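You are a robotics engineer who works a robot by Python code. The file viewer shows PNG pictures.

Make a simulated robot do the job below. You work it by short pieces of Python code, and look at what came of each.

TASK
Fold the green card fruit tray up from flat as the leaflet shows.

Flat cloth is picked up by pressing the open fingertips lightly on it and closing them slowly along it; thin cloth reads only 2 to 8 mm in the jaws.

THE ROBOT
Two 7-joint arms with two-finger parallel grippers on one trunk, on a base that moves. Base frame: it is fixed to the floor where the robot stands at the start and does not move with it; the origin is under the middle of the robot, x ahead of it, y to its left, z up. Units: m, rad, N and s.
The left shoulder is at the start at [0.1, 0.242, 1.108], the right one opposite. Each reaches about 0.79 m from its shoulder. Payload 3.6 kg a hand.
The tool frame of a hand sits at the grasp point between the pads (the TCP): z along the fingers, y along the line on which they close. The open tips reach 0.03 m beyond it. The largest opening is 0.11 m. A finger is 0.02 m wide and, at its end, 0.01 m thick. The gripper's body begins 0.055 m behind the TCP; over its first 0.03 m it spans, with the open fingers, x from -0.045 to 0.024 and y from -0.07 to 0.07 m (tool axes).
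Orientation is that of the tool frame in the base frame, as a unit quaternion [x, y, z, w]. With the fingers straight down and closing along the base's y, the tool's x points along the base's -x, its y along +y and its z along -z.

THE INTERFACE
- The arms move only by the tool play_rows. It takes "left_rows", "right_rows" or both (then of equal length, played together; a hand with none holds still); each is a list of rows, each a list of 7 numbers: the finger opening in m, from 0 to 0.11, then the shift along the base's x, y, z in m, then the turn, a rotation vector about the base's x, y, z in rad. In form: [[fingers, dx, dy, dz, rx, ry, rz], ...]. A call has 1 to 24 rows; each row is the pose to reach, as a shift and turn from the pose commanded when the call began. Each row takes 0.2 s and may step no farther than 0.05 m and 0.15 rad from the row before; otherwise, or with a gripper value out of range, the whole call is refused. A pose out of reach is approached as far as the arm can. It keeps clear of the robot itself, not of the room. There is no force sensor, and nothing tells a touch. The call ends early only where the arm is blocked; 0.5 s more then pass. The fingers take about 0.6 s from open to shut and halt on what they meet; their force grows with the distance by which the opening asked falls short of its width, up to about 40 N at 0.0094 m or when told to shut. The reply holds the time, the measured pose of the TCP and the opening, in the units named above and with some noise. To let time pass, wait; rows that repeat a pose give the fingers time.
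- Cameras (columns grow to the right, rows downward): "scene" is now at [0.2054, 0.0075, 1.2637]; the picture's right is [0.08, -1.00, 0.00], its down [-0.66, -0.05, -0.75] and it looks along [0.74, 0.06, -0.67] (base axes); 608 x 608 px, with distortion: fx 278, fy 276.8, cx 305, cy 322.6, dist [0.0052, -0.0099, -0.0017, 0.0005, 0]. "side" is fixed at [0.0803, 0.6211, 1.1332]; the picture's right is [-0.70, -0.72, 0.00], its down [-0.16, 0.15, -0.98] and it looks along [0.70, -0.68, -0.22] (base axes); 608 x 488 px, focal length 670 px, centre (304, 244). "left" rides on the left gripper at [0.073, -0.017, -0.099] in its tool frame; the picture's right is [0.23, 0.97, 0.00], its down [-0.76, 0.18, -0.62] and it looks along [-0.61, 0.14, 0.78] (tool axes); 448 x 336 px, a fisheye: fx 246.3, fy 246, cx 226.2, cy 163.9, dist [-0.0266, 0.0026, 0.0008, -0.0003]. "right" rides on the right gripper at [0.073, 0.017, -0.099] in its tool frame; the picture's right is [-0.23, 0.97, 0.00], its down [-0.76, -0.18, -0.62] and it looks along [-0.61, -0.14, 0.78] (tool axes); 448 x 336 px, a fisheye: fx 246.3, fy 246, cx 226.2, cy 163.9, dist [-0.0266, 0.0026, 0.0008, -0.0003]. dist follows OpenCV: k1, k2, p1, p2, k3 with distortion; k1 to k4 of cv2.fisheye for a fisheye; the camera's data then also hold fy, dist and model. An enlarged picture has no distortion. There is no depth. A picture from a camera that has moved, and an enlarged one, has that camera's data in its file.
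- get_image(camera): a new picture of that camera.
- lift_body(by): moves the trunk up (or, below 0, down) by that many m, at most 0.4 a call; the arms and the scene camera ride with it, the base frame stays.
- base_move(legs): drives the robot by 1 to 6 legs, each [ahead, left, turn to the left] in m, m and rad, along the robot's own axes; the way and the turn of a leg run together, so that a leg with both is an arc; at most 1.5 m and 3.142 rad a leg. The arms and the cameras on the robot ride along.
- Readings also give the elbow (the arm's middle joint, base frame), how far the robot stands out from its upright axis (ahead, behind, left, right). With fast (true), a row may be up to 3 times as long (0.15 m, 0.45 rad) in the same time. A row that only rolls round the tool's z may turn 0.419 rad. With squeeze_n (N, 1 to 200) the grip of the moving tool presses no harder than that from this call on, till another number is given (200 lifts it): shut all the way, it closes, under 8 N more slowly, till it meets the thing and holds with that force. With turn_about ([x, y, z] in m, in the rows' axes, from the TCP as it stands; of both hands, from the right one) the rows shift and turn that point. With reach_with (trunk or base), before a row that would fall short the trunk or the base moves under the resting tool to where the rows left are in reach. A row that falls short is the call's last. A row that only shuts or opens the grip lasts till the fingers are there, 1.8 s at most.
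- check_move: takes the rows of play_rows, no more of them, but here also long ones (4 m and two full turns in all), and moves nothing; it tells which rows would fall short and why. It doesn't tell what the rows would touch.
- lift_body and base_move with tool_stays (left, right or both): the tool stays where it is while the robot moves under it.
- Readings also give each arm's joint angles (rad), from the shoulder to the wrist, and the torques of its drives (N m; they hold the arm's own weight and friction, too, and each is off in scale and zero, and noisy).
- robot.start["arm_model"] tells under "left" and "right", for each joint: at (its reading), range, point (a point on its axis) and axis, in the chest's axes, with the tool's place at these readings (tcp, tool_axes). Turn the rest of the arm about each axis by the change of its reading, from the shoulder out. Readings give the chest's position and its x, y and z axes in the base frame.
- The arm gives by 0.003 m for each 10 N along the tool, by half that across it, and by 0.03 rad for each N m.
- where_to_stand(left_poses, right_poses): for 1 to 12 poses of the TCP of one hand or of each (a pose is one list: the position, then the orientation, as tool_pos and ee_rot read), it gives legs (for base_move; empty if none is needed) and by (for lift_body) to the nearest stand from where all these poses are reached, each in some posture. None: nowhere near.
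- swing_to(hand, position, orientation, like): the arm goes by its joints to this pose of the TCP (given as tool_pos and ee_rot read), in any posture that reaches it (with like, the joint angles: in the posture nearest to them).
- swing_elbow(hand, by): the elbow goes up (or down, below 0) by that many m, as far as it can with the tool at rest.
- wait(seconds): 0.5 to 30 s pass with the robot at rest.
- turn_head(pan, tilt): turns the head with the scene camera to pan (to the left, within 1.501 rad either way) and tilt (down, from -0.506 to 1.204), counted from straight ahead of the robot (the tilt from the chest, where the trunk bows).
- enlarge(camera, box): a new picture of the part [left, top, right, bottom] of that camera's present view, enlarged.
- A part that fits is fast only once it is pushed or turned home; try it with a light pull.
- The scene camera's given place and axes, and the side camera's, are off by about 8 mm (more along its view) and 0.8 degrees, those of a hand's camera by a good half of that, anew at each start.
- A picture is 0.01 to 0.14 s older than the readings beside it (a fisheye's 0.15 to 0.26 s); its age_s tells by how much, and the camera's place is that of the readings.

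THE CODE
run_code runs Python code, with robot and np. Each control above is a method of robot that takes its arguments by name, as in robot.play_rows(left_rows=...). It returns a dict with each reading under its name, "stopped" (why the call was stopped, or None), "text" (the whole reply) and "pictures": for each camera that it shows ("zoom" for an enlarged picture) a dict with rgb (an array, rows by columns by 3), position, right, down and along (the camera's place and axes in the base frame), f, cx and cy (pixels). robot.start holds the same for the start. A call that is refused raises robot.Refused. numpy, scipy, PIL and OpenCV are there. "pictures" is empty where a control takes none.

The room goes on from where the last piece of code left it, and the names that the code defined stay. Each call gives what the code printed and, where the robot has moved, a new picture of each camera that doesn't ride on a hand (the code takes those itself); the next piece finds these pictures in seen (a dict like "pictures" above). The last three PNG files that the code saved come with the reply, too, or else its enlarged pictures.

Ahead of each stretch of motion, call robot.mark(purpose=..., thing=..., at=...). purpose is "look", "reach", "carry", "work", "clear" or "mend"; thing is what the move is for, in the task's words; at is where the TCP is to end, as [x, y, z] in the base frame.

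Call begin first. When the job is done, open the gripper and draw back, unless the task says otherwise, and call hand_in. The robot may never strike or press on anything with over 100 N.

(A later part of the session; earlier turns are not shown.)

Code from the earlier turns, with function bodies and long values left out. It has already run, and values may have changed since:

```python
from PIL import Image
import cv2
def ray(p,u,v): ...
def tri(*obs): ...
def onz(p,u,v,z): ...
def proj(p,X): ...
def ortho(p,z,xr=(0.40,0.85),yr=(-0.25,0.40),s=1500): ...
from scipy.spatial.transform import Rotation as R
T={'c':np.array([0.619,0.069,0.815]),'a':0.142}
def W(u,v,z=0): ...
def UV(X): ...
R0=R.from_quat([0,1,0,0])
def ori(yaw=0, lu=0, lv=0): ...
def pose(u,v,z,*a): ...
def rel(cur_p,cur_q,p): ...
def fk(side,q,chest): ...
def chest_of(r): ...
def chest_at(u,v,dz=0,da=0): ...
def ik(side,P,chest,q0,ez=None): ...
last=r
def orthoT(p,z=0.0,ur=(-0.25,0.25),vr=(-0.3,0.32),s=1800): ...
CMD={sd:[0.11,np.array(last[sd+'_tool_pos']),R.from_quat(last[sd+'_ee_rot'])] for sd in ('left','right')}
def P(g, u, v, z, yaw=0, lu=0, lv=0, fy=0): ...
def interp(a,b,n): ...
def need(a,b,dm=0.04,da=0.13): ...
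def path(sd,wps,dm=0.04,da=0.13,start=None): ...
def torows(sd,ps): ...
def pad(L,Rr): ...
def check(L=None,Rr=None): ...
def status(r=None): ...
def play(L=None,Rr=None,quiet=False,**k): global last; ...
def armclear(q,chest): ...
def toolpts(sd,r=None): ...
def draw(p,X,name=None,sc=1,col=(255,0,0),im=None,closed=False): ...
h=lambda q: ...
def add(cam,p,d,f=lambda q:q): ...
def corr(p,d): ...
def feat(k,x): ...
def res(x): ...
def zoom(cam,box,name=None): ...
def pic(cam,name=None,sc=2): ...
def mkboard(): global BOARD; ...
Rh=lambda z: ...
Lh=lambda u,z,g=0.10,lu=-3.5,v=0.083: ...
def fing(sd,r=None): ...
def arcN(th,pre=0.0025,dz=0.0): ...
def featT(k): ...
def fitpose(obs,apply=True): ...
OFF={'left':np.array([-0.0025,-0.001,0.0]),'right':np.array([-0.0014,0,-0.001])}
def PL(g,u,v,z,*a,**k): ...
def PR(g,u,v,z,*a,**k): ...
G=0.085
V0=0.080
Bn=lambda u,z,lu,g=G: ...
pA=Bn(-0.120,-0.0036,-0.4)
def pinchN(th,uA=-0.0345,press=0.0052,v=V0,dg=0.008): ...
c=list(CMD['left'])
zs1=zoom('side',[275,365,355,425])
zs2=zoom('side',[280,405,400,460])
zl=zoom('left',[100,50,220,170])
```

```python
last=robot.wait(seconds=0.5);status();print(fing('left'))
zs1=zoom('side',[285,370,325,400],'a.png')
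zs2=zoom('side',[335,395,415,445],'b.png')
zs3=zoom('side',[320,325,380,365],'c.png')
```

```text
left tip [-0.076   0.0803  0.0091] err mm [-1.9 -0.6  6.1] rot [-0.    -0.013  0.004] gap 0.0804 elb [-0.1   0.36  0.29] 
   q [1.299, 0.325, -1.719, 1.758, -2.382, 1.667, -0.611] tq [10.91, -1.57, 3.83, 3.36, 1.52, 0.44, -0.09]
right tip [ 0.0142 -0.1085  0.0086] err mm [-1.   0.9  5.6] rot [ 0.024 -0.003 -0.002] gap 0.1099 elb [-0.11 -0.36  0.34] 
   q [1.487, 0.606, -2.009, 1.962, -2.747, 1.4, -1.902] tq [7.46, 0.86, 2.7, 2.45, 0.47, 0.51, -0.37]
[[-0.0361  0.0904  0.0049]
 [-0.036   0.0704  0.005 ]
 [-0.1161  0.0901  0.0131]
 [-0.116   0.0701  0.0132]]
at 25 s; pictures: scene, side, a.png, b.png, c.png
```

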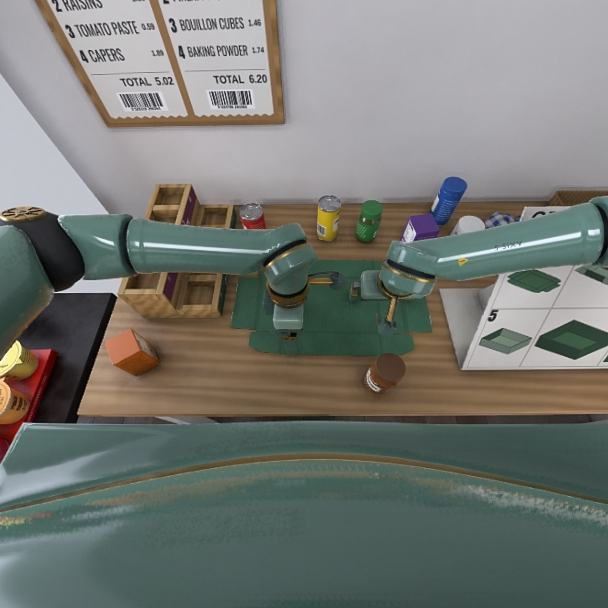

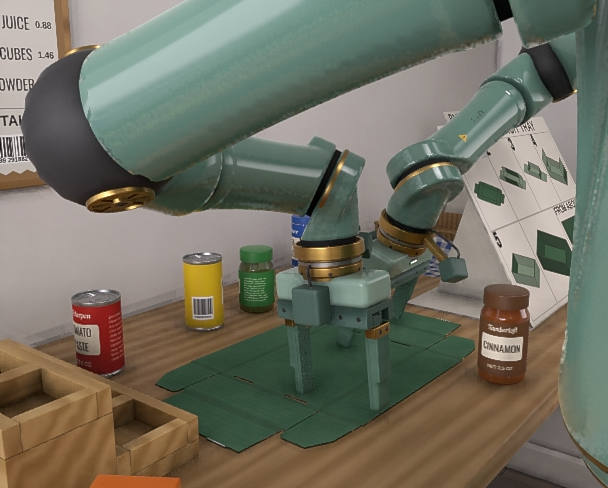

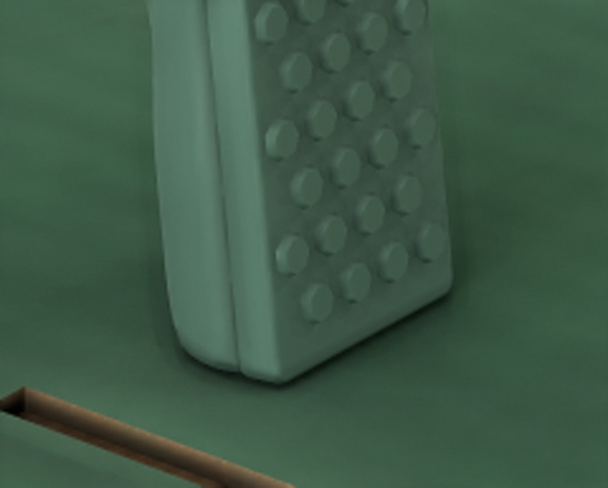

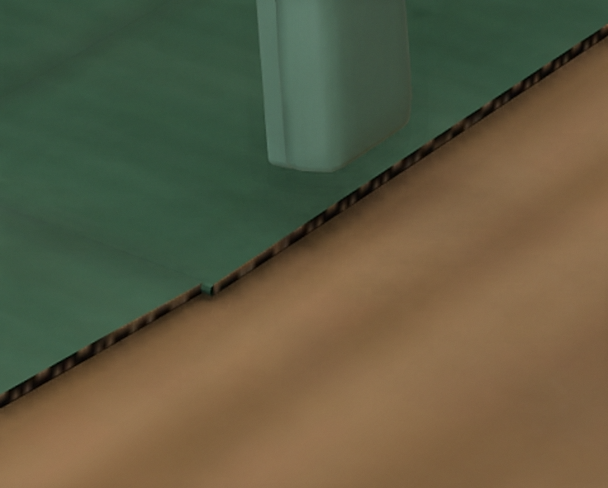

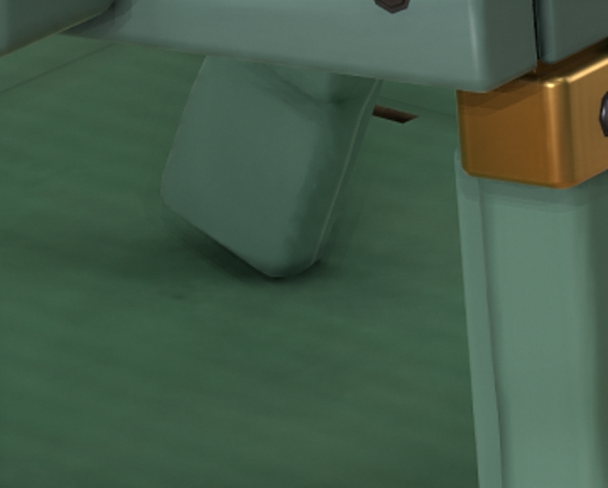

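```python
zC2=zoom('side',[150,345,350,465],'a.png');zD2=zoom('side',[300,290,490,400],'b.png')
for k in ['sLn','sLf','nLn','nLf','cLn','wLf']:print(k,np.round(proj(zC2,W(*featT(k)))[0]))
for k in ['sRn','nRn','cRn','wRn']:print(k,np.round(proj(zD2,W(*featT(k)))[0]))
```

```text
sLn [452. 229.]
sLf [291. 170.]
nLn [527. 261.]
nLf [219. 149.]
cLn [282. 390.]
wLf [129. 114.]
sRn [323. 240.]
nRn [404. 258.]
cRn [515. 180.]
wRn [524. 291.]
at 25 s; pictures: a.png, b.png
```

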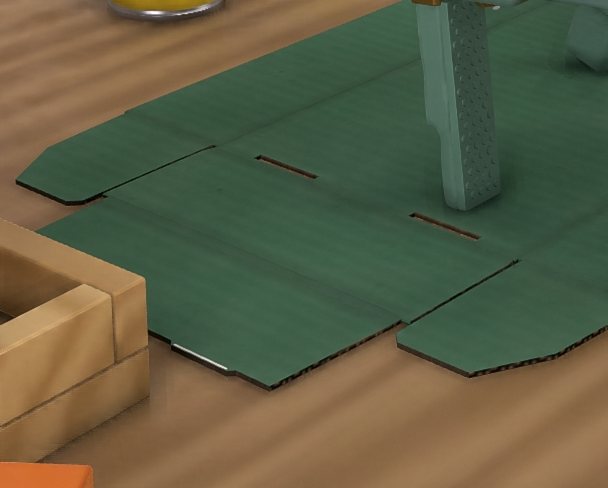

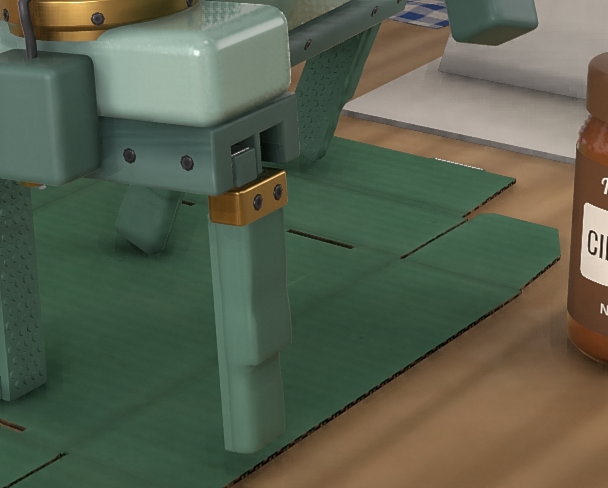

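```python
fitpose([(zC2,dict(sLn=(444,226),sLf=(286,167),nLn=(519,260),nLf=(215,146),cLn=(270,387),wLf=(125,112))),(zD2,dict(sRn=(320,239),nRn=(401,258),cRn=(515,179),wRn=(521,290)))])
G=0.088
Bn=lambda u,z,lu,g=G:PL(g,u,V0,z,90,lu,0,fy=g/2)
robot.mark(purpose='mend',thing='near long wall of the fruit tray',at=list(Bn(-0.121,0,0)[1]))
up=PL(0.080,-0.036,V0,0.008,90,4,0,fy=-0.04)
play(path('left',[up+[1],Bn(-0.125,0.007,-1.6)+[3],Bn(-0.124,0.001,-1.6)+[2],Bn(-0.1203,0.0007,-1.6)+[2],Bn(-0.1205,-0.0048,-0.4)+[2]]),squeeze_n=200)
print(fing('left'))
zoom('side',[345,390,405,435],'a.png')
c=list(CMD['left']);c[0]=G-0.0032
play([c])
print(fing('left'))
zoom('side',[345,390,405,435],'b.png')
uA=fing('left')[0,0]
def pinchN(th,press=0.0065):
    t=np.radians(th);E=np.array([-0.071-0.05*np.cos(t),0.0011+0.05*np.sin(t)]);ph=0
    for _ in range(5):
        dep=max(0,0.006*np.sin(ph)+0.004*(1-np.cos(ph)));A=np.array([uA+0.002*ph,0.0027+dep]);ph=np.arctan2(E[1]-A[1],A[0]-E[0])
    g=np.linalg.norm(E-A)
    p=PL(g,A[0],V0,A[1]-press,90,np.degrees(ph)+1.3,0,fy=-g/2);p[0]=G-0.0032+(g-(uA+0.121))*(th>15);return p,g
play([pinchN(t)[0] for t in (0.5,2)])
print(fing('left'))
zoom('side',[345,390,405,435],'c.png')
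```

```text
shift [0.0013 0.0007 0.    ] turn deg -0.5136629828482467 res mm [ 0.3  0.2 -0.1  0.2 -0.  -0.2 -0.3 -0.1  0.1 -0.   0.2 -0.3  0.1  0.
  0.  -0.2  0.   0.3 -0.3  0.2]
left tip [-0.0765  0.0808  0.0014] err mm [-2.8 -0.2  5.9] rot [ 0.002 -0.011  0.003] gap 0.088 elb [-0.11  0.36  0.29] 
   q [1.3, 0.335, -1.768, 1.84, -2.522, 1.641, -0.501] tq [10.67, -0.42, 3.74, 0.43, -0.44, -0.81, -0.02]
right tip [ 0.0139 -0.1089  0.0087] err mm [-1.   1.   5.7] rot [ 0.026 -0.003 -0.002] gap 0.1099 elb [-0.11 -0.36  0.34] 
   q [1.485, 0.606, -2.009, 1.96, -2.747, 1.4, -1.902] tq [7.15, 0.67, 2.83, 2.93, 0.59, 0.54, -0.41]
[[-0.0325  0.091   0.0022]
 [-0.0325  0.071   0.0022]
 [-0.1205  0.0907  0.0006]
 [-0.1204  0.0707  0.0006]]
left tip [-0.0765  0.0809  0.0014] err mm [-2.8 -0.2  5.9] rot [ 0.004 -0.011  0.   ] gap 0.0873 elb [-0.11  0.36  0.29] 
   q [1.3, 0.335, -1.768, 1.84, -2.522, 1.642, -0.501] tq [10.35, -0.66, 3.57, 0.31, -0.6, -0.86, -0.05]
right tip [ 0.0139 -0.1089  0.0087] err mm [-1.   1.   5.7] rot [ 0.026 -0.003 -0.002] gap 0.11 elb [-0.11 -0.36  0.34] 
   q [1.485, 0.606, -2.009, 1.96, -2.747, 1.4, -1.902] tq [7.23, 0.67, 2.79, 2.61, 0.6, 0.53, -0.4]
[[-0.0328  0.0909  0.0022]
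 [-0.0328  0.0709  0.0022]
 [-0.1201  0.0909  0.0006]
 [-0.1201  0.0709  0.0006]]
left tip [-0.0781  0.0807  0.0034] err mm [-4.4 -0.3  6.1] rot [ 0.003 -0.021  0.   ] gap 0.0874 elb [-0.11  0.36  0.29] 
   q [1.302, 0.335, -1.761, 1.827, -2.494, 1.642, -0.522] tq [10.52, 0.97, 3.61, -0.48, -0.68, -0.6, -0.04]
right tip [ 0.0137 -0.1089  0.0087] err mm [-1.1  0.9  5.7] rot [ 0.027 -0.003 -0.002] gap 0.1098 elb [-0.11 -0.36  0.34] 
   q [1.485, 0.606, -2.009, 1.96, -2.749, 1.4, -1.901] tq [7.18, 0.28, 2.56, 2.45, 0.59, 0.68, -0.4]
[[-0.0344  0.0907  0.0033]
 [-0.0344  0.0707  0.0033]
 [-0.1218  0.0907  0.0035]
 [-0.1218  0.0707  0.0035]]
at 28 s; pictures: scene, side, a.png, b.png, c.png
```

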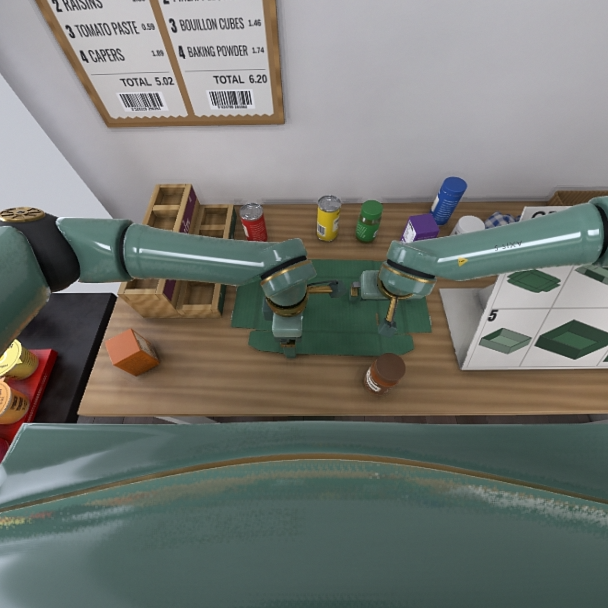

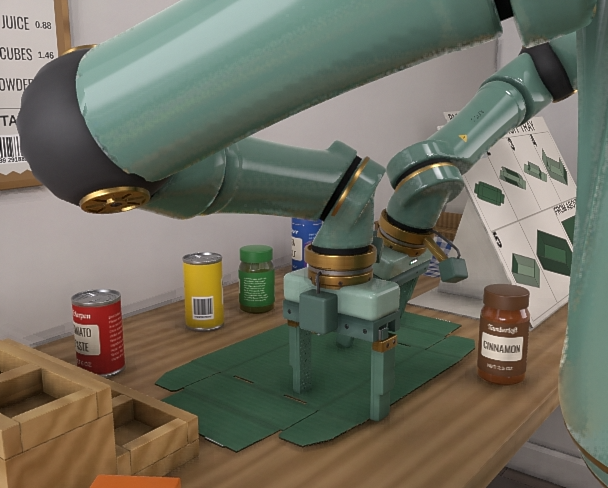

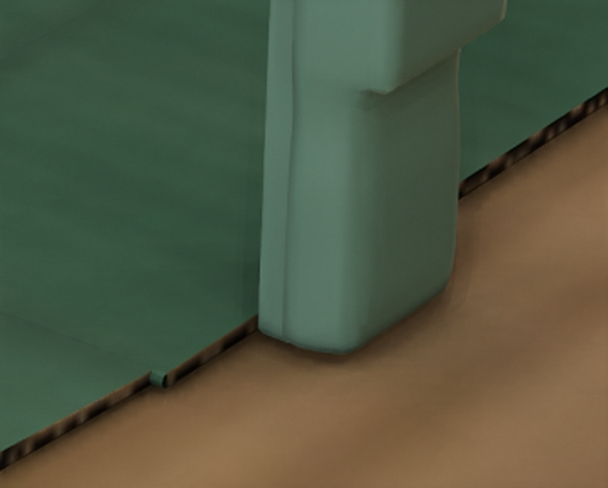

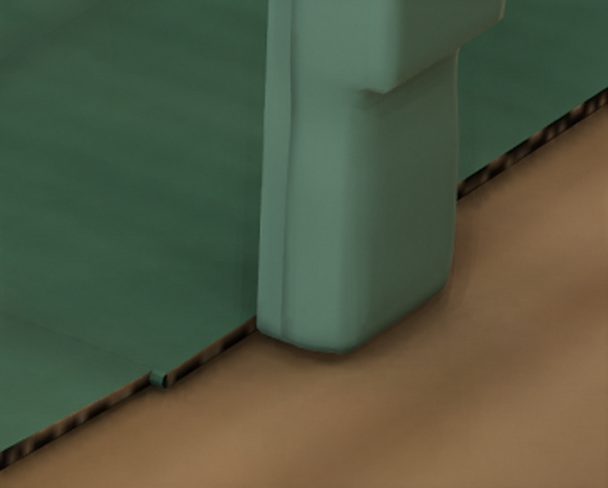

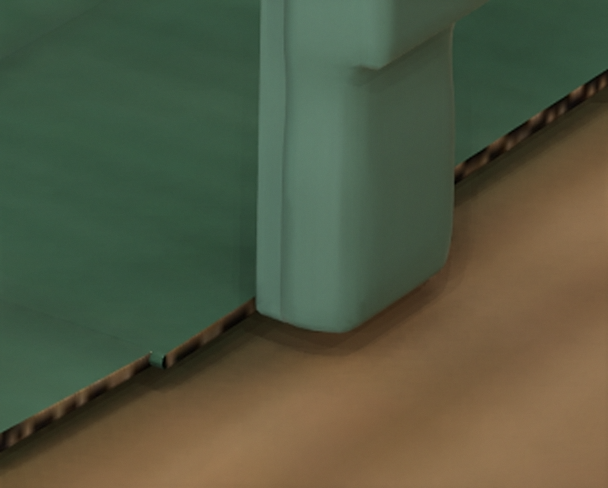

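```python
robot.mark(purpose='work',thing='near long wall of the fruit tray',at=list(pinchN(50)[0][1]))
gc=CMD['left'][0]
def fixg(p,g): p=list(p);p[0]=g;return p
play([fixg(pinchN(t)[0],gc) for t in (5,9,14,19)])
print(fing('left'),pinchN(19)[1])
zoom('side',[335,365,415,435],'a.png');zoom('side',[270,330,450,460],'c.png')
```

```text
left tip [-0.0763  0.0802  0.0102] err mm [-4.  -0.6  5.3] rot [-0.003 -0.017  0.002] gap 0.0841 elb [-0.1   0.35  0.29] 
   q [1.311, 0.319, -1.712, 1.702, -2.299, 1.672, -0.686] tq [11.71, -0.65, 3.86, 0.53, -0.21, -0.39, -0.15]
right tip [ 0.0138 -0.109   0.0087] err mm [-1.   0.9  5.7] rot [ 0.027 -0.003 -0.002] gap 0.1098 elb [-0.11 -0.36  0.34] 
   q [1.485, 0.606, -2.009, 1.96, -2.747, 1.4, -1.902] tq [7.37, 0.63, 2.55, 2.42, 0.53, 0.54, -0.42]
[[-0.0348  0.0903  0.0033]
 [-0.0348  0.0703  0.0034]
 [-0.1178  0.0902  0.0171]
 [-0.1177  0.0702  0.0172]] 0.08683742754604777
at 29 s; pictures: scene, side, a.png, c.png
```

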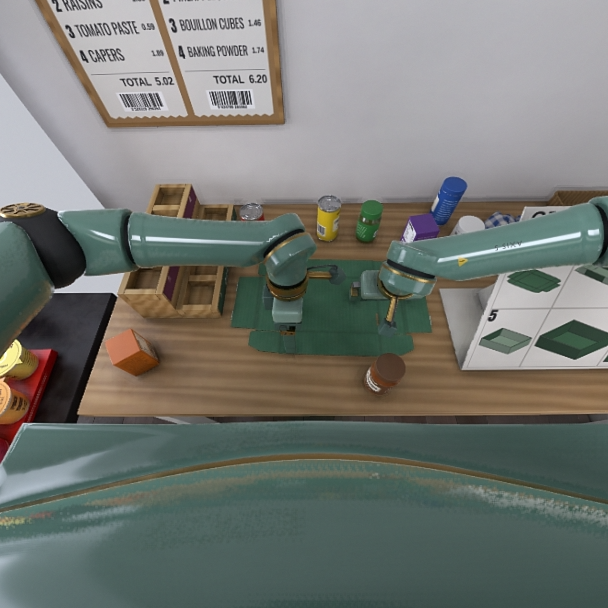

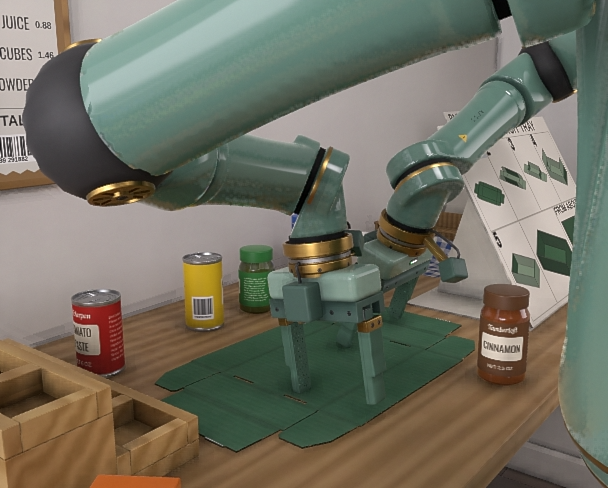

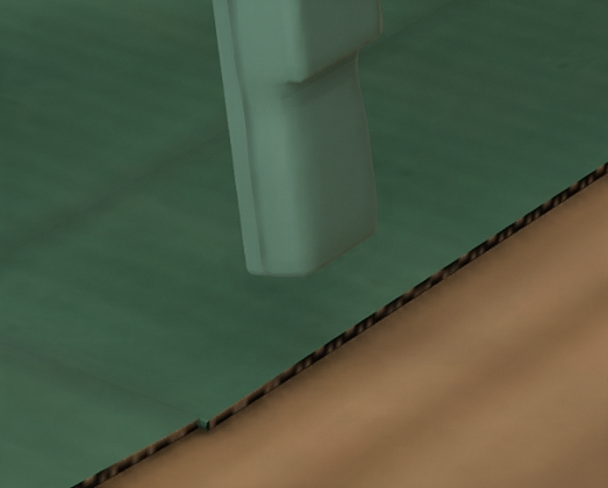

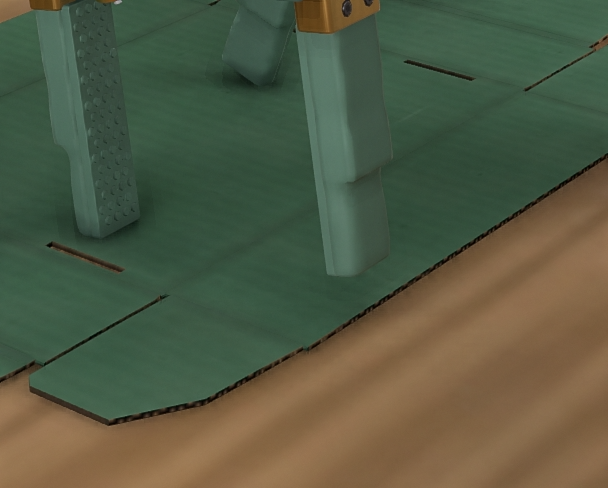

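```python
up=PL(0.0848,-0.034,V0,0.008,90,7,0,fy=-0.0424)
play(path('left',[up+[1],Bn(-0.124,0.008,-1.6)+[3],Bn(-0.123,0.001,-1.6)+[2],Bn(-0.1193,0.0007,-1.6)+[2],Bn(-0.1195,-0.008,0.0)+[2]]),squeeze_n=18)
print(fing('left'))
c=list(CMD['left']);c[0]=0.081
play([c],quiet=True)
f0=fing('left');print(f0);uA=f0[0,0];g0=last['left_finger_gap'];uC=f0[2,0]+0.05
def pinchN(th,press=0.0098,bias=0.0012):
    t=np.radians(th);E=np.array([uC-0.05*np.cos(t),0.0011+0.05*np.sin(t)]);ph=0
    for _ in range(5):
        dep=max(0,0.006*np.sin(ph)+0.004*(1-np.cos(ph)));A=np.array([uA+0.002*ph,0.0027+dep]);ph=np.arctan2(E[1]-A[1],A[0]-E[0])
    g=np.linalg.norm(E-A)
    return PL(g,A[0]+bias,V0,A[1]-press,90,np.degrees(ph)+2.0,0,fy=-g/2),g
robot.mark(purpose='work',thing='near long wall of the fruit tray',at=list(pinchN(50)[0][1]))
ims=[zoom('side',[335,375,415,440])['rgb']]
for ths in [(1,4),(6,8),(10,13),(16,20)]:
    play([fixg(pinchN(t)[0],0.081) for t in ths],quiet=True)
    ims.append(zoom('side',[335,375,415,440])['rgb'])
    print(ths,last['left_finger_gap'],pinchN(ths[-1])[1],fing('left')[[0,2]][:,[0,2]].ravel(),last['left_joint torques'])
    if last['left_finger_gap']<pinchN(ths[-1])[1]-0.003:break
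ims=[i[:488,:608] for i in ims];ims=[np.pad(i,((0,488-i.shape[0]),(0,608-i.shape[1]),(0,0))) for i in ims]
while len(ims)<6:ims.append(ims[0]*0)
Image.fromarray(np.vstack([np.hstack(ims[:3]),np.hstack(ims[3:6])])).save('a.png')
```

```text
left tip [-0.0776  0.0805  0.0016] err mm [-5.1 -0.5  9.6] rot [ 0.001 -0.017  0.   ] gap 0.0886 elb [-0.11  0.36  0.29] 
   q [1.307, 0.335, -1.777, 1.834, -2.508, 1.628, -0.499] tq [8.22, 1.71, 1.34, -2.17, -1.33, -1.25, -0.24]
right tip [ 0.0137 -0.109   0.0088] err mm [-1.2  1.   5.8] rot [ 0.022 -0.006 -0.005] gap 0.1098 elb [-0.11 -0.36  0.34] 
   q [1.485, 0.604, -2.009, 1.958, -2.749, 1.401, -1.901] tq [7.02, 0.76, 2.56, 3.15, 0.69, 0.53, -0.41]
[[-0.0333  0.0905  0.0023]
 [-0.0333  0.0705  0.0024]
 [-0.1219  0.0905  0.0008]
 [-0.1219  0.0705  0.0009]]
[[-0.0333  0.0904  0.0023]
 [-0.0333  0.0704  0.0024]
 [-0.1214  0.0904  0.0008]
 [-0.1214  0.0704  0.0009]]
(1, 4) 0.088 0.08802342808919567 [-0.0332  0.0026 -0.1212  0.005 ] [9.74, -0.48, 3.09, -0.78, -0.84, -1.19, -0.03]
(6, 8) 0.0879 0.08785782736515736 [-0.0325  0.0027 -0.1202  0.0084] [10.01, -0.77, 2.97, -0.99, -0.73, -1.07, -0.07]
(10, 13) 0.0804 0.08747725894398843 [-0.0341  0.0024 -0.114   0.0111] [8.2, -1.15, 1.9, 1.03, 0.32, -0.33, -0.08]
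at 42 s; pictures: scene, side, a.png
```

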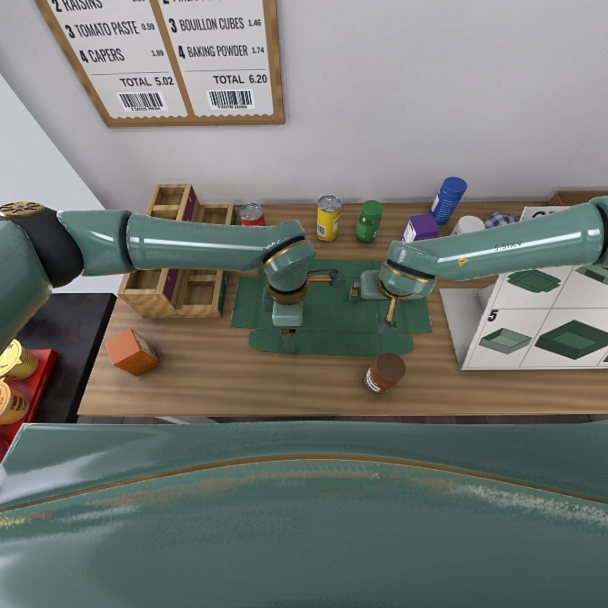

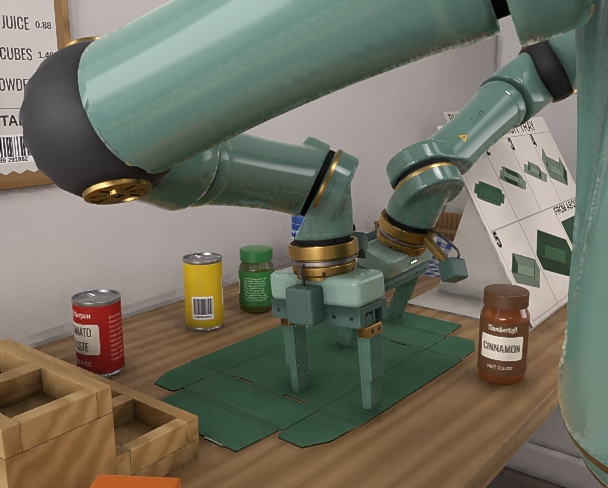

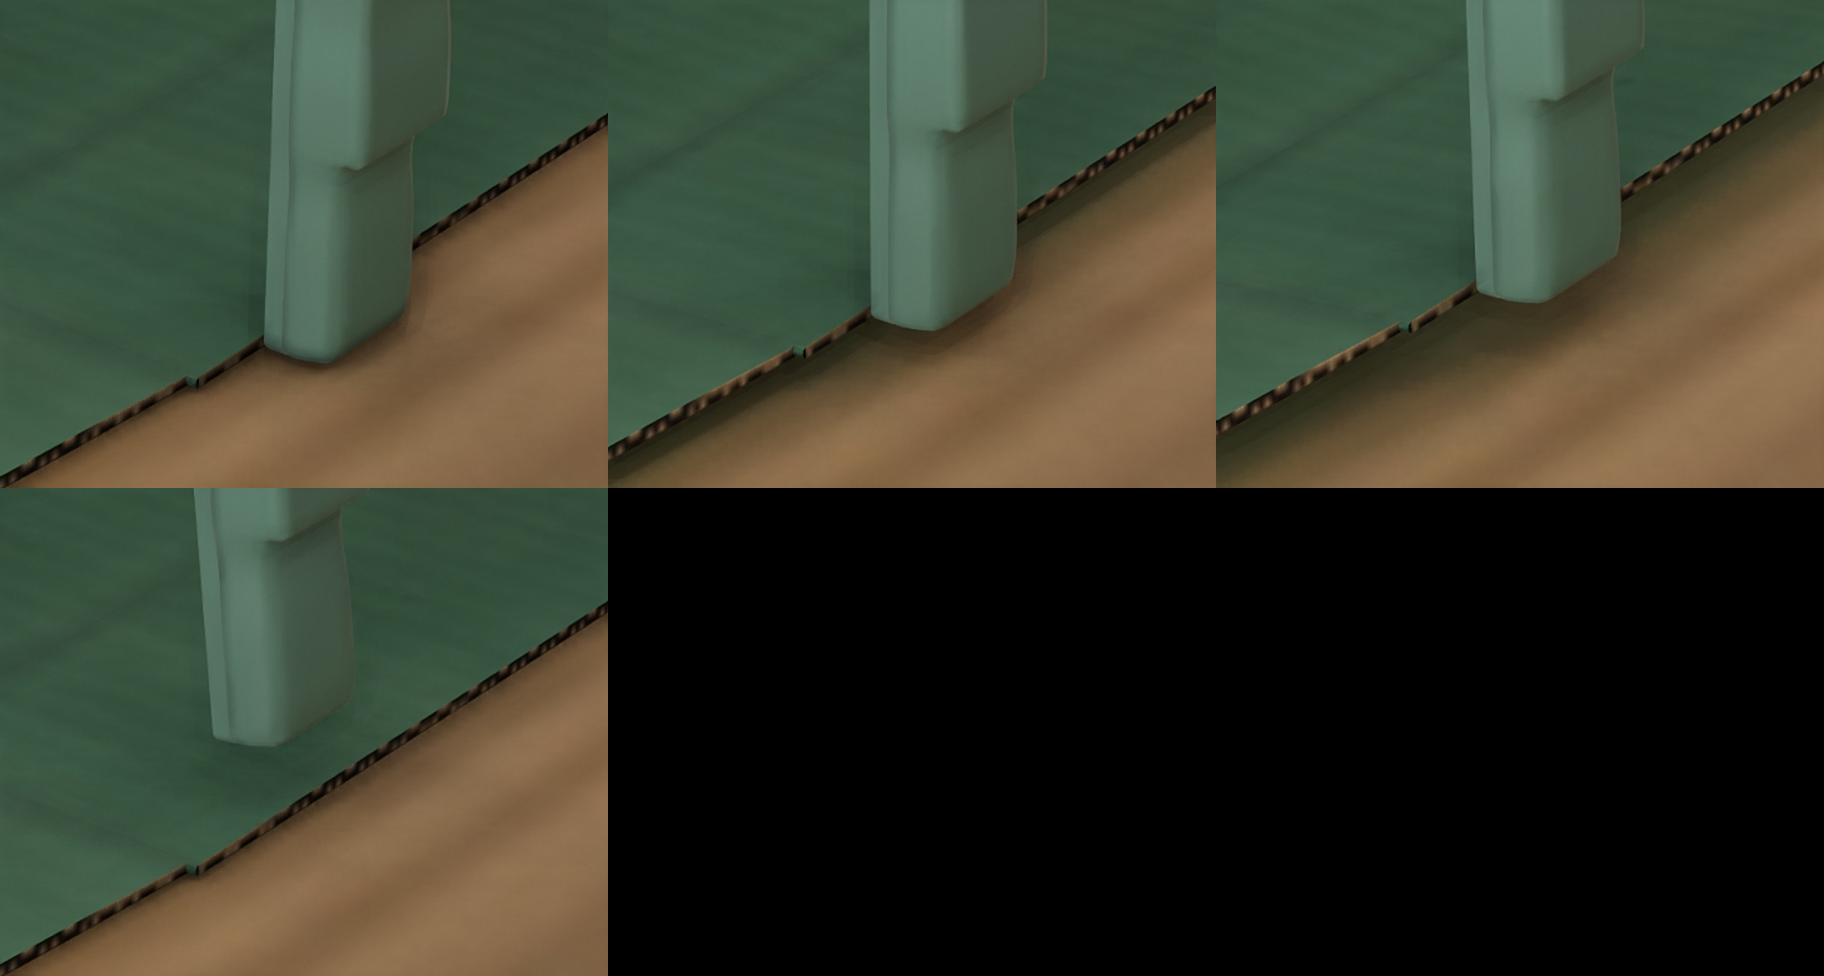

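```python
cs=[(265,343),(870-608,315),(1477-1216,288)]
Image.fromarray(np.hstack([cv2.resize(np.clip(i[y-40:y+40,x-50:x+30].astype(float)*1.8,0,255).astype(np.uint8),None,fx=7,fy=7,interpolation=cv2.INTER_CUBIC) for i,(x,y) in zip(ims,cs)])).save('a.png')
zC2=zoom('side',[150,345,350,465],'b.png');zD2=zoom('side',[300,290,490,400],'c.png')
```

```text
at 42 s; pictures: a.png, b.png, c.png
```

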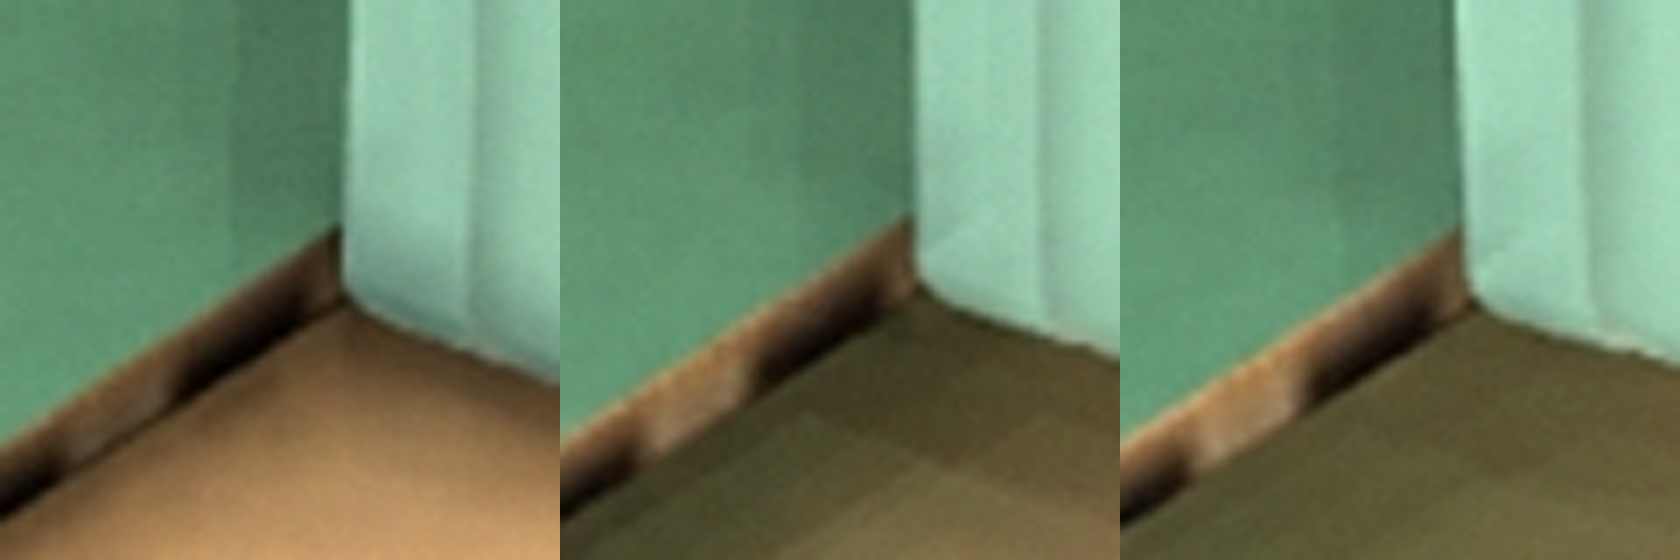

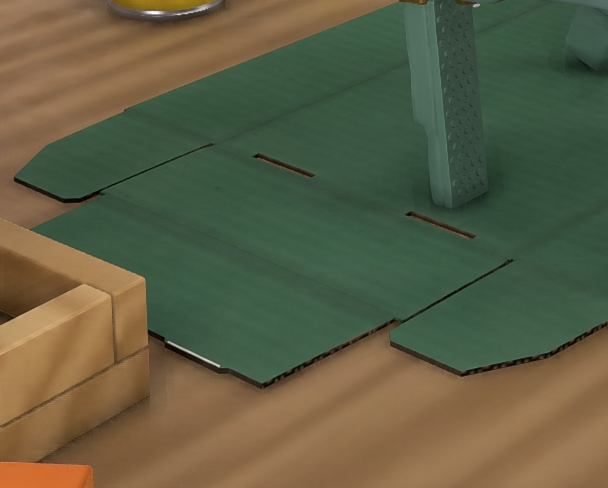

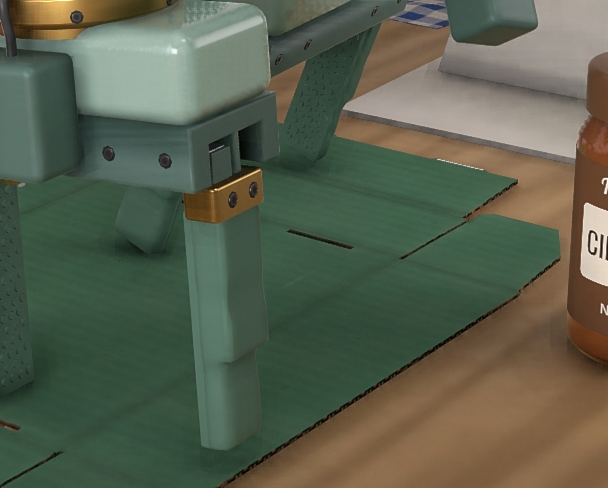

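```python
fitpose([(zC2,dict(sLn=(440,225),sLf=(283,166),nLn=(513,260),nLf=(213,144),cLn=(261,385),wLf=(124,110))),(zD2,dict(sRn=(320,239),nRn=(401,259),cRn=(517,180),wRn=(520,291)))])
def ori2(yaw,ph,ps): # twist ps about u (top toward +v), then lean ph about v (top toward +u)
    return R.from_rotvec([0,0,T['a']])*R.from_rotvec([0,np.radians(ph),0])*R.from_rotvec([-np.radians(ps),0,0])*R.from_rotvec([0,0,np.radians(yaw)])*R0
def PT(sd,g,uvz,o,tp):
    return [g,W(*(np.array(uvz)-OFF[sd]))-o.apply(tp),o]
robot.mark(purpose='mend',thing='near long wall of the fruit tray',at=list(Bn(-0.121,0,0)[1]))
up=PL(0.081,-0.035,V0,0.008,90,5,0,fy=-0.0405)
play(path('left',[up+[1],Bn(-0.125,0.008,-1.6)+[3],Bn(-0.124,0.001,-1.6)+[2],Bn(-0.1203,0.0007,-1.6)+[2],Bn(-0.1205,-0.006,-0.2)+[2]]),squeeze_n=12,quiet=True)
play([fixg(CMD['left'],0.081)],quiet=True)
f0=fing('left');print(f0);uA=f0[0,0];uC=f0[2,0]+0.05
def pinchN(th,ps,gc,press=0.0075,bias=0.001):
    t=np.radians(th);E=np.array([uC-0.05*np.cos(t),0.0011+0.05*np.sin(t)]);ph=0
    for _ in range(5):
        dep=max(0,0.006*np.sin(ph)+0.004*(1-np.cos(ph)));A=np.array([uA+0.002*ph,0.0027+dep]);ph=np.arctan2(E[1]-A[1],A[0]-E[0])
    g=np.linalg.norm(E-A)
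    p=PT('left',gc,[A[0]+bias,V0+0.008,A[1]-press],ori2(90,np.degrees(ph)+1.4,ps),[-0.008,-g/2,0.03]);return p,g
check([pinchN(t,18,0.08)[0] for t in (3,20,40,65)])
robot.mark(purpose='work',thing='near long wall of the fruit tray',at=list(pinchN(60,18,0.07)[0][1]))
play([pinchN(t,ps,0.081)[0] for t,ps in [(1,0),(2.5,2),(3,7),(3.5,12),(4.5,16),(7,18)]])
print(last['left_finger_gap'],pinchN(7,18,0)[1]);print(fing('left'))
zoom('side',[325,365,405,430],'a.png');zoom('left',[220,50,350,180],'b.png')
```

```text
shift [0.0007 0.0001 0.    ] turn deg -0.5535501445956906 res mm [ 0.   0.2 -0.   0.1  0.1 -0.4 -0.4  0.1  0.2 -0.   0.2 -0.2  0.1  0.2
 -0.1 -0.3  0.1  0.4 -0.2  0.3]
[[-0.0352  0.0903  0.0032]
 [-0.0351  0.0703  0.0032]
 [-0.1229  0.0902  0.0018]
 [-0.1228  0.0702  0.0018]]
check: every row is in reach
left tip [-0.0766  0.0813  0.0074] err mm [-2.1  0.1  6.2] rot [-0.003 -0.019 -0.001] gap 0.0873 elb [-0.15  0.42  0.27] 
   q [1.161, 0.553, -1.593, 1.895, -2.337, 1.349, -0.635] tq [9.35, 0.99, 2.9, -0.28, -0.52, -0.29, -0.01]
right tip [ 0.0143 -0.1093  0.0089] err mm [-1.1  0.8  5.8] rot [ 0.022 -0.008 -0.004] gap 0.1097 elb [-0.1  -0.36  0.35] 
   q [1.487, 0.606, -2.009, 1.96, -2.749, 1.401, -1.901] tq [7.21, -0.16, 2.85, 2.84, 0.64, 0.49, -0.45]
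0.0873 0.08751346660081816
[[-0.0332  0.0908  0.0019]
 [-0.0329  0.0718  0.0081]
 [-0.1204  0.0909  0.0066]
 [-0.12    0.0719  0.0128]]
at 54 s; pictures: scene, side, a.png, b.png
```

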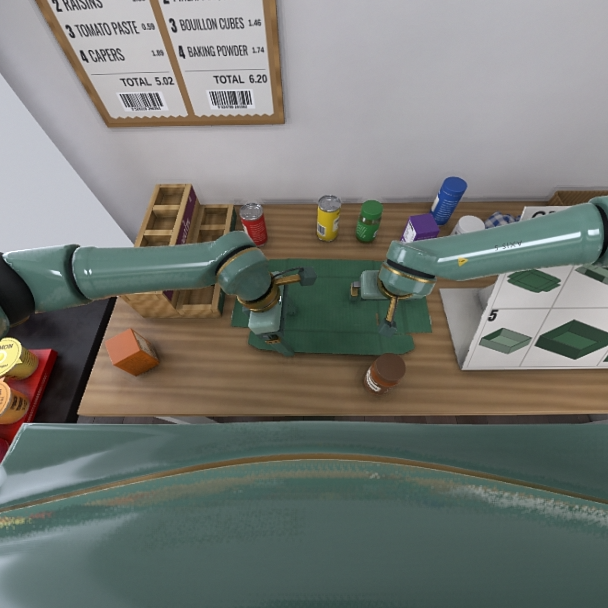

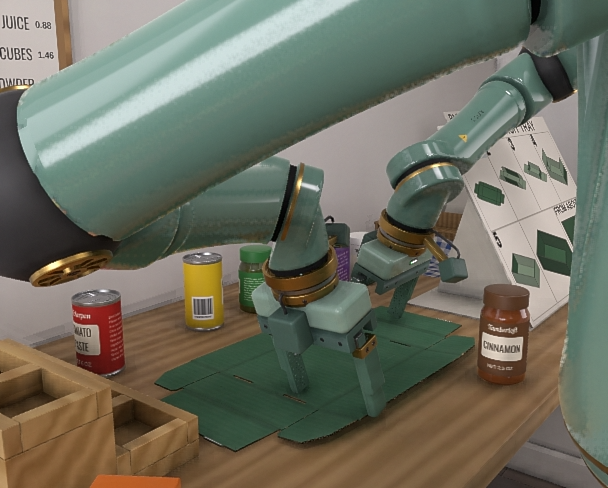

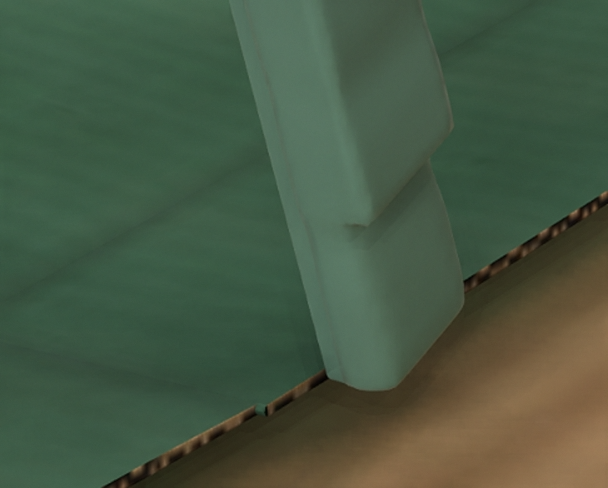

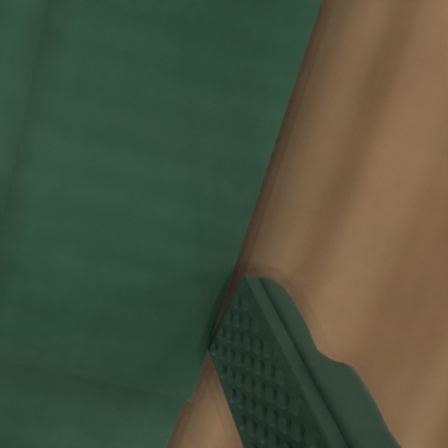

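```python
def strip(ims,name,n=3):
    ims=[np.pad(i[:488,:608],((0,488-min(488,i.shape[0])),(0,608-min(608,i.shape[1])),(0,0))) for i in ims]
    while len(ims)%n:ims.append(ims[0]*0)
    Image.fromarray(np.vstack([np.hstack(ims[i:i+n]) for i in range(0,len(ims),n)])).save(name)
ims=[]
for k,ths in enumerate([(7.5,),(9,),(11,),(14,),(18,)]):
    play([pinchN(t,18,0.081,bias=0.0012+0.0001*k)[0] for t in ths],quiet=True,squeeze_n=6)
    ims.append(zoom('side',[325,360,405,425])['rgb'])
    print(last['time'],ths,last['left_finger_gap'],round(pinchN(ths[-1],18,0)[1],4),fing('left')[[0,2]][:,[0,2]].ravel(),last['left_joint torques'])
    if last['left_finger_gap']<pinchN(ths[-1],18,0)[1]-0.0015:break
strip(ims,'a.png')
```

```text
56.2 (7.5,) 0.0871 0.0875 [-0.0334  0.0018 -0.1203  0.0071] [9.85, 1.24, 3.28, -0.66, -0.83, -0.32, 0.13]
56.7 (9,) 0.0868 0.0874 [-0.0354  0.0023 -0.122   0.0086] [9.82, 0.93, 2.76, -0.26, -0.75, -0.24, 0.18]
57.2 (11,) 0.0864 0.0873 [-0.0355  0.0017 -0.1215  0.0095] [10.67, 1.38, 3.36, -1.59, -1.08, -0.36, 0.08]
57.9 (14,) 0.0809 0.087 [-0.0357  0.0036 -0.116   0.0132] [8.77, 0.7, 2.39, 0.44, -0.35, 0.06, 0.15]
at 58 s; pictures: scene, side, a.png
```

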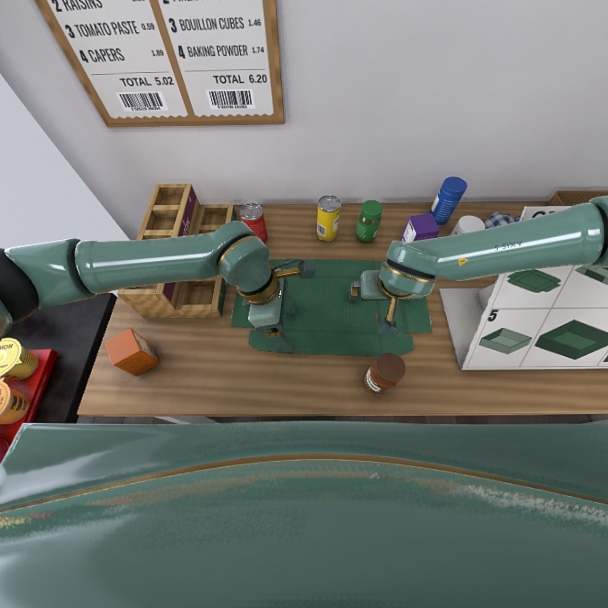

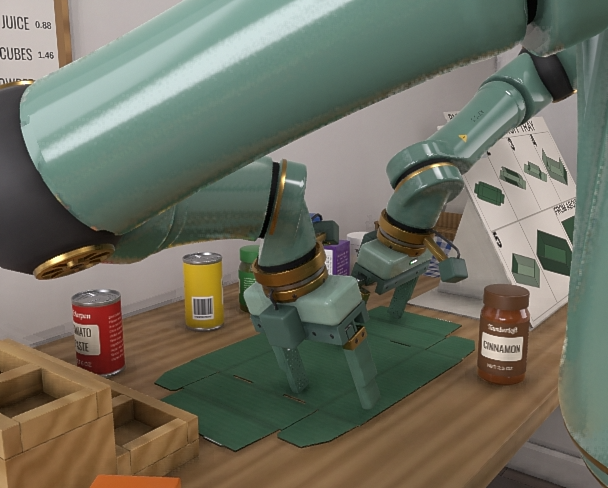

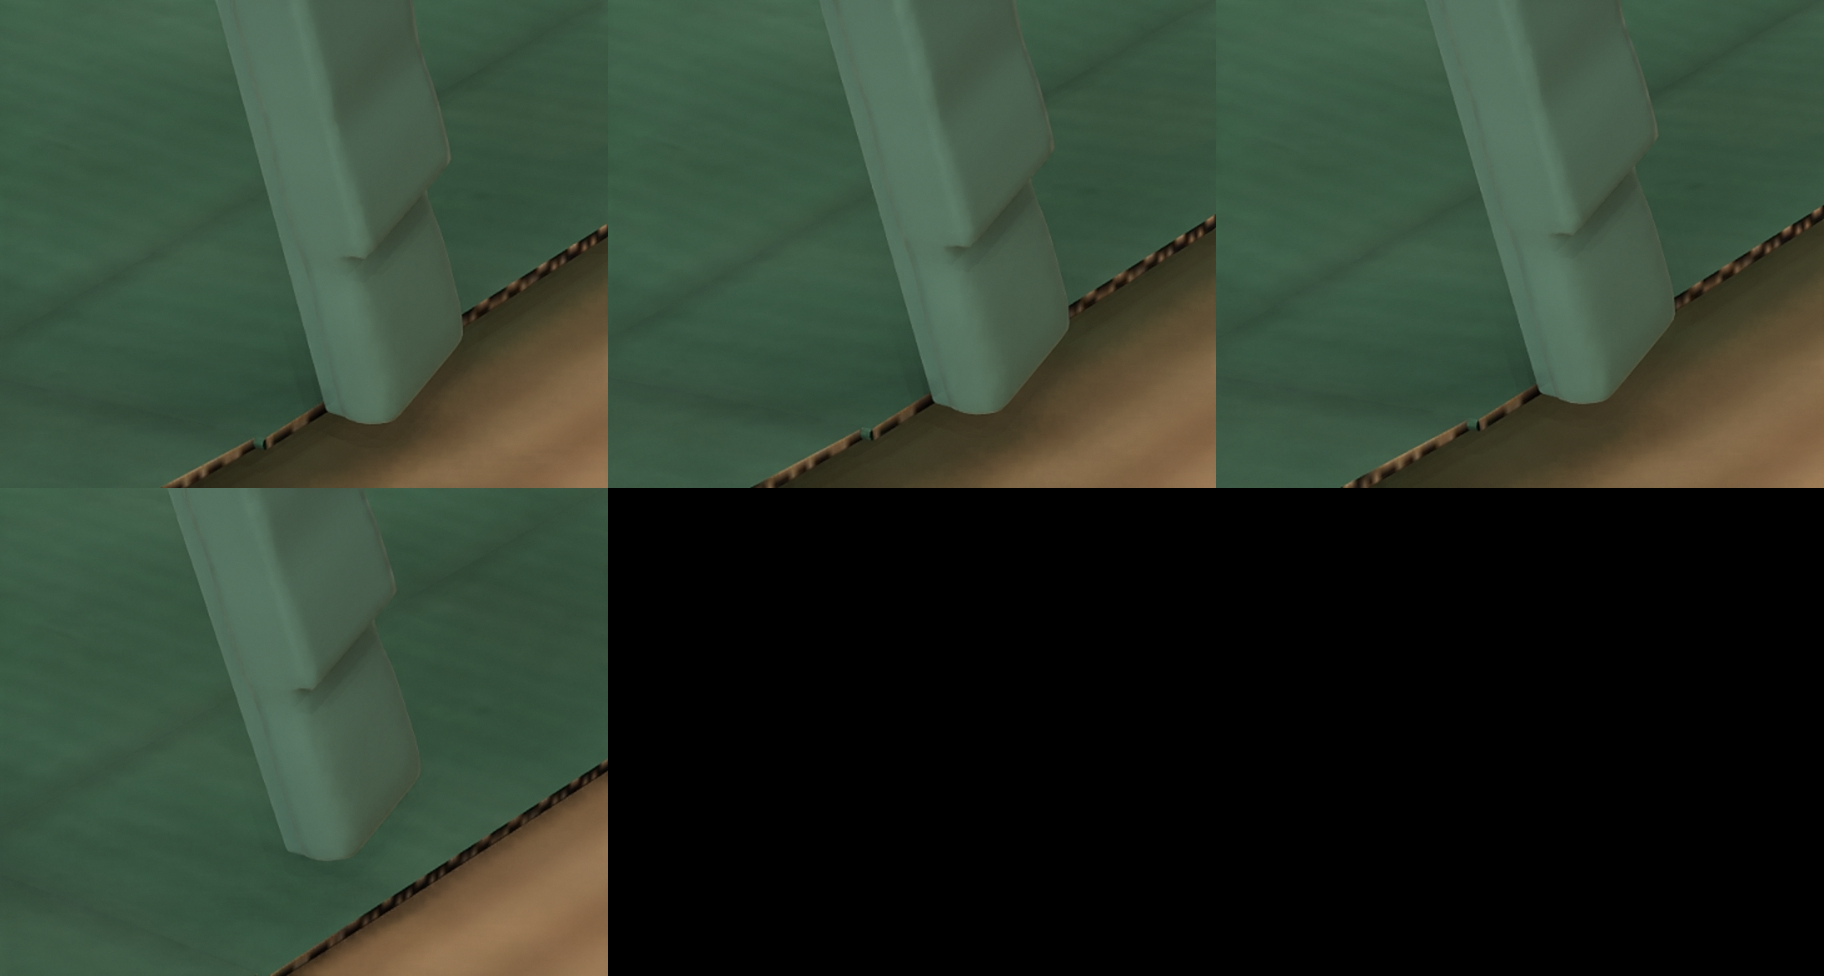

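```python
def ori3(gam,ph,ps,yaw=90):
    return R.from_rotvec([0,0,T['a']+np.radians(gam)])*R.from_rotvec([0,np.radians(ph),0])*R.from_rotvec([-np.radians(ps),0,0])*R.from_rotvec([0,0,np.radians(yaw)])*R0
GAM=3.2
Bc=lambda u,z,ph:PT('left',G,[u,V0-0.009,z],ori3(GAM,ph,0),[0.009,G/2,0.03])  # by the pad's corner nearest the middle
robot.mark(purpose='mend',thing='near long wall of the fruit tray',at=list(Bc(-0.121,0,0)[1]))
up=list(CMD['left']);up[1]=up[1]+[0,0,0.012]
play(path('left',[up+[1],Bc(-0.125,0.008,-1.6)+[3],Bc(-0.123,0.001,-1.6)+[2],Bc(-0.1195,0.0007,-1.6)+[2],Bc(-0.1197,-0.007,-0.1)+[2]]),squeeze_n=15,quiet=True)
play([fixg(CMD['left'],0.081)],quiet=True)
f0=fing('left');print(f0,last['left_finger_gap'])
zoom('left',[240,60,370,190],'b.png')
g0=last['left_finger_gap'];cA=UV(CMD['left'][1]+CMD['left'][2].apply([-0.009,-g0/2,0.03]))+OFF['left'];uA,vA=cA[0],cA[1];uC=uA-g0+0.05;print(cA)
def pinchN(th,ps,gc,press=0.0085,bias=0.0):
    t=np.radians(th);E=np.array([uC-0.05*np.cos(t),0.0011+0.05*np.sin(t)]);ph=0;hh=0.018*np.sin(np.radians(ps))
    for _ in range(6):
        dep=max(0,0.006*np.sin(ph)+0.004*(1-np.cos(ph)));A=np.array([uA+0.002*ph,0.0027+dep]);g=np.sqrt(np.sum((E-A)**2)-hh**2)
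        ph=np.arctan2(E[1]-A[1],A[0]-E[0])-np.arctan2(hh,g)
    return PT('left',gc,[A[0]+bias,vA,A[1]-press],ori3(GAM,np.degrees(ph)+1.5,ps),[-0.009,-g/2,0.03]),g,np.degrees(ph)
robot.mark(purpose='work',thing='near long wall of the fruit tray',at=list(pinchN(60,18,0.07)[0][1]))
seq=[(0.8,2),(2.2,6),(3.9,10),(5.5,14),(7.2,18),(8.2,20)]
print([round(pinchN(t,ps,0)[2],2) for t,ps in seq])
play([pinchN(t,ps,0.081)[0] for t,ps in seq])
print(last['left_finger_gap'],pinchN(8.2,20,0)[1]);print(fing('left'))
zoom('side',[325,365,405,430],'a.png');zoom('left',[240,60,370,190],'c.png')
```

```text
[[-0.0349  0.0951  0.0019]
 [-0.0339  0.0752  0.0019]
 [-0.1165  0.0909  0.0017]
 [-0.1155  0.0709  0.0017]] 0.0817
[-0.036   0.0937 -0.0069]
[np.float64(-1.07), np.float64(-1.1), np.float64(-0.93), np.float64(-0.82), np.float64(-0.63), np.float64(-0.44)]
STOPPED time: 62.7
left_tool_pos: [0.5253, 0.1622, 0.8529]
left_ee_rot: [0.752, -0.646, 0.103, 0.081]
left_finger_gap: 0.0844
left_joint angles: [1.194, 0.534, -1.649, 1.932, -2.457, 1.377, -0.504]
left_joint torques: [12.88, 0.06, 5.49, 2.6, -0.05, 0.02, 0.03]
left_elbow: [0.419, 0.4788, 1.0884]
right_tool_pos: [0.6247, -0.027, 0.8556]
right_ee_rot: [-0.065, 0.982, -0.006, 0.179]
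right_finger_gap: 0.1099
right_joint angles: [1.485, 0.614, -2.004, 1.965, -2.747, 1.393, -1.899]
right_joint torques: [11.8, 0.22, 6.14, 3.21, -0.08, 0.21, -0.2]
right_elbow: [0.5416, -0.2894, 1.16]
left joints allow a turn about the tool's z of: [3.316, -3.84]
trunk travel left (down, up): [-0.343, 0.42]
robot x, y, heading: [0.1629, 0.064, 0.134]
stands out: [0.463, 0.312, 0.435, 0.471]
chest position: [0.2062, 0.0689, 1.2293]
chest axes: [[0.9839, 0.1394, -0.1118], [-0.1403, 0.9901, 0.0001], [0.1107, 0.0156, 0.9937]]
head pan, tilt: [0.0, 1.101]
stopped in row 6 (right hand): the arm was blocked; the commanded pose is now the measured one
0.0844 0.08112840834664074
[[-0.0316  0.0935  0.0028]
 [-0.0307  0.0742  0.008 ]
 [-0.1159  0.0893  0.0019]
 [-0.115   0.07    0.0071]]
at 63 s; pictures: scene, side, b.png, a.png, c.png
```

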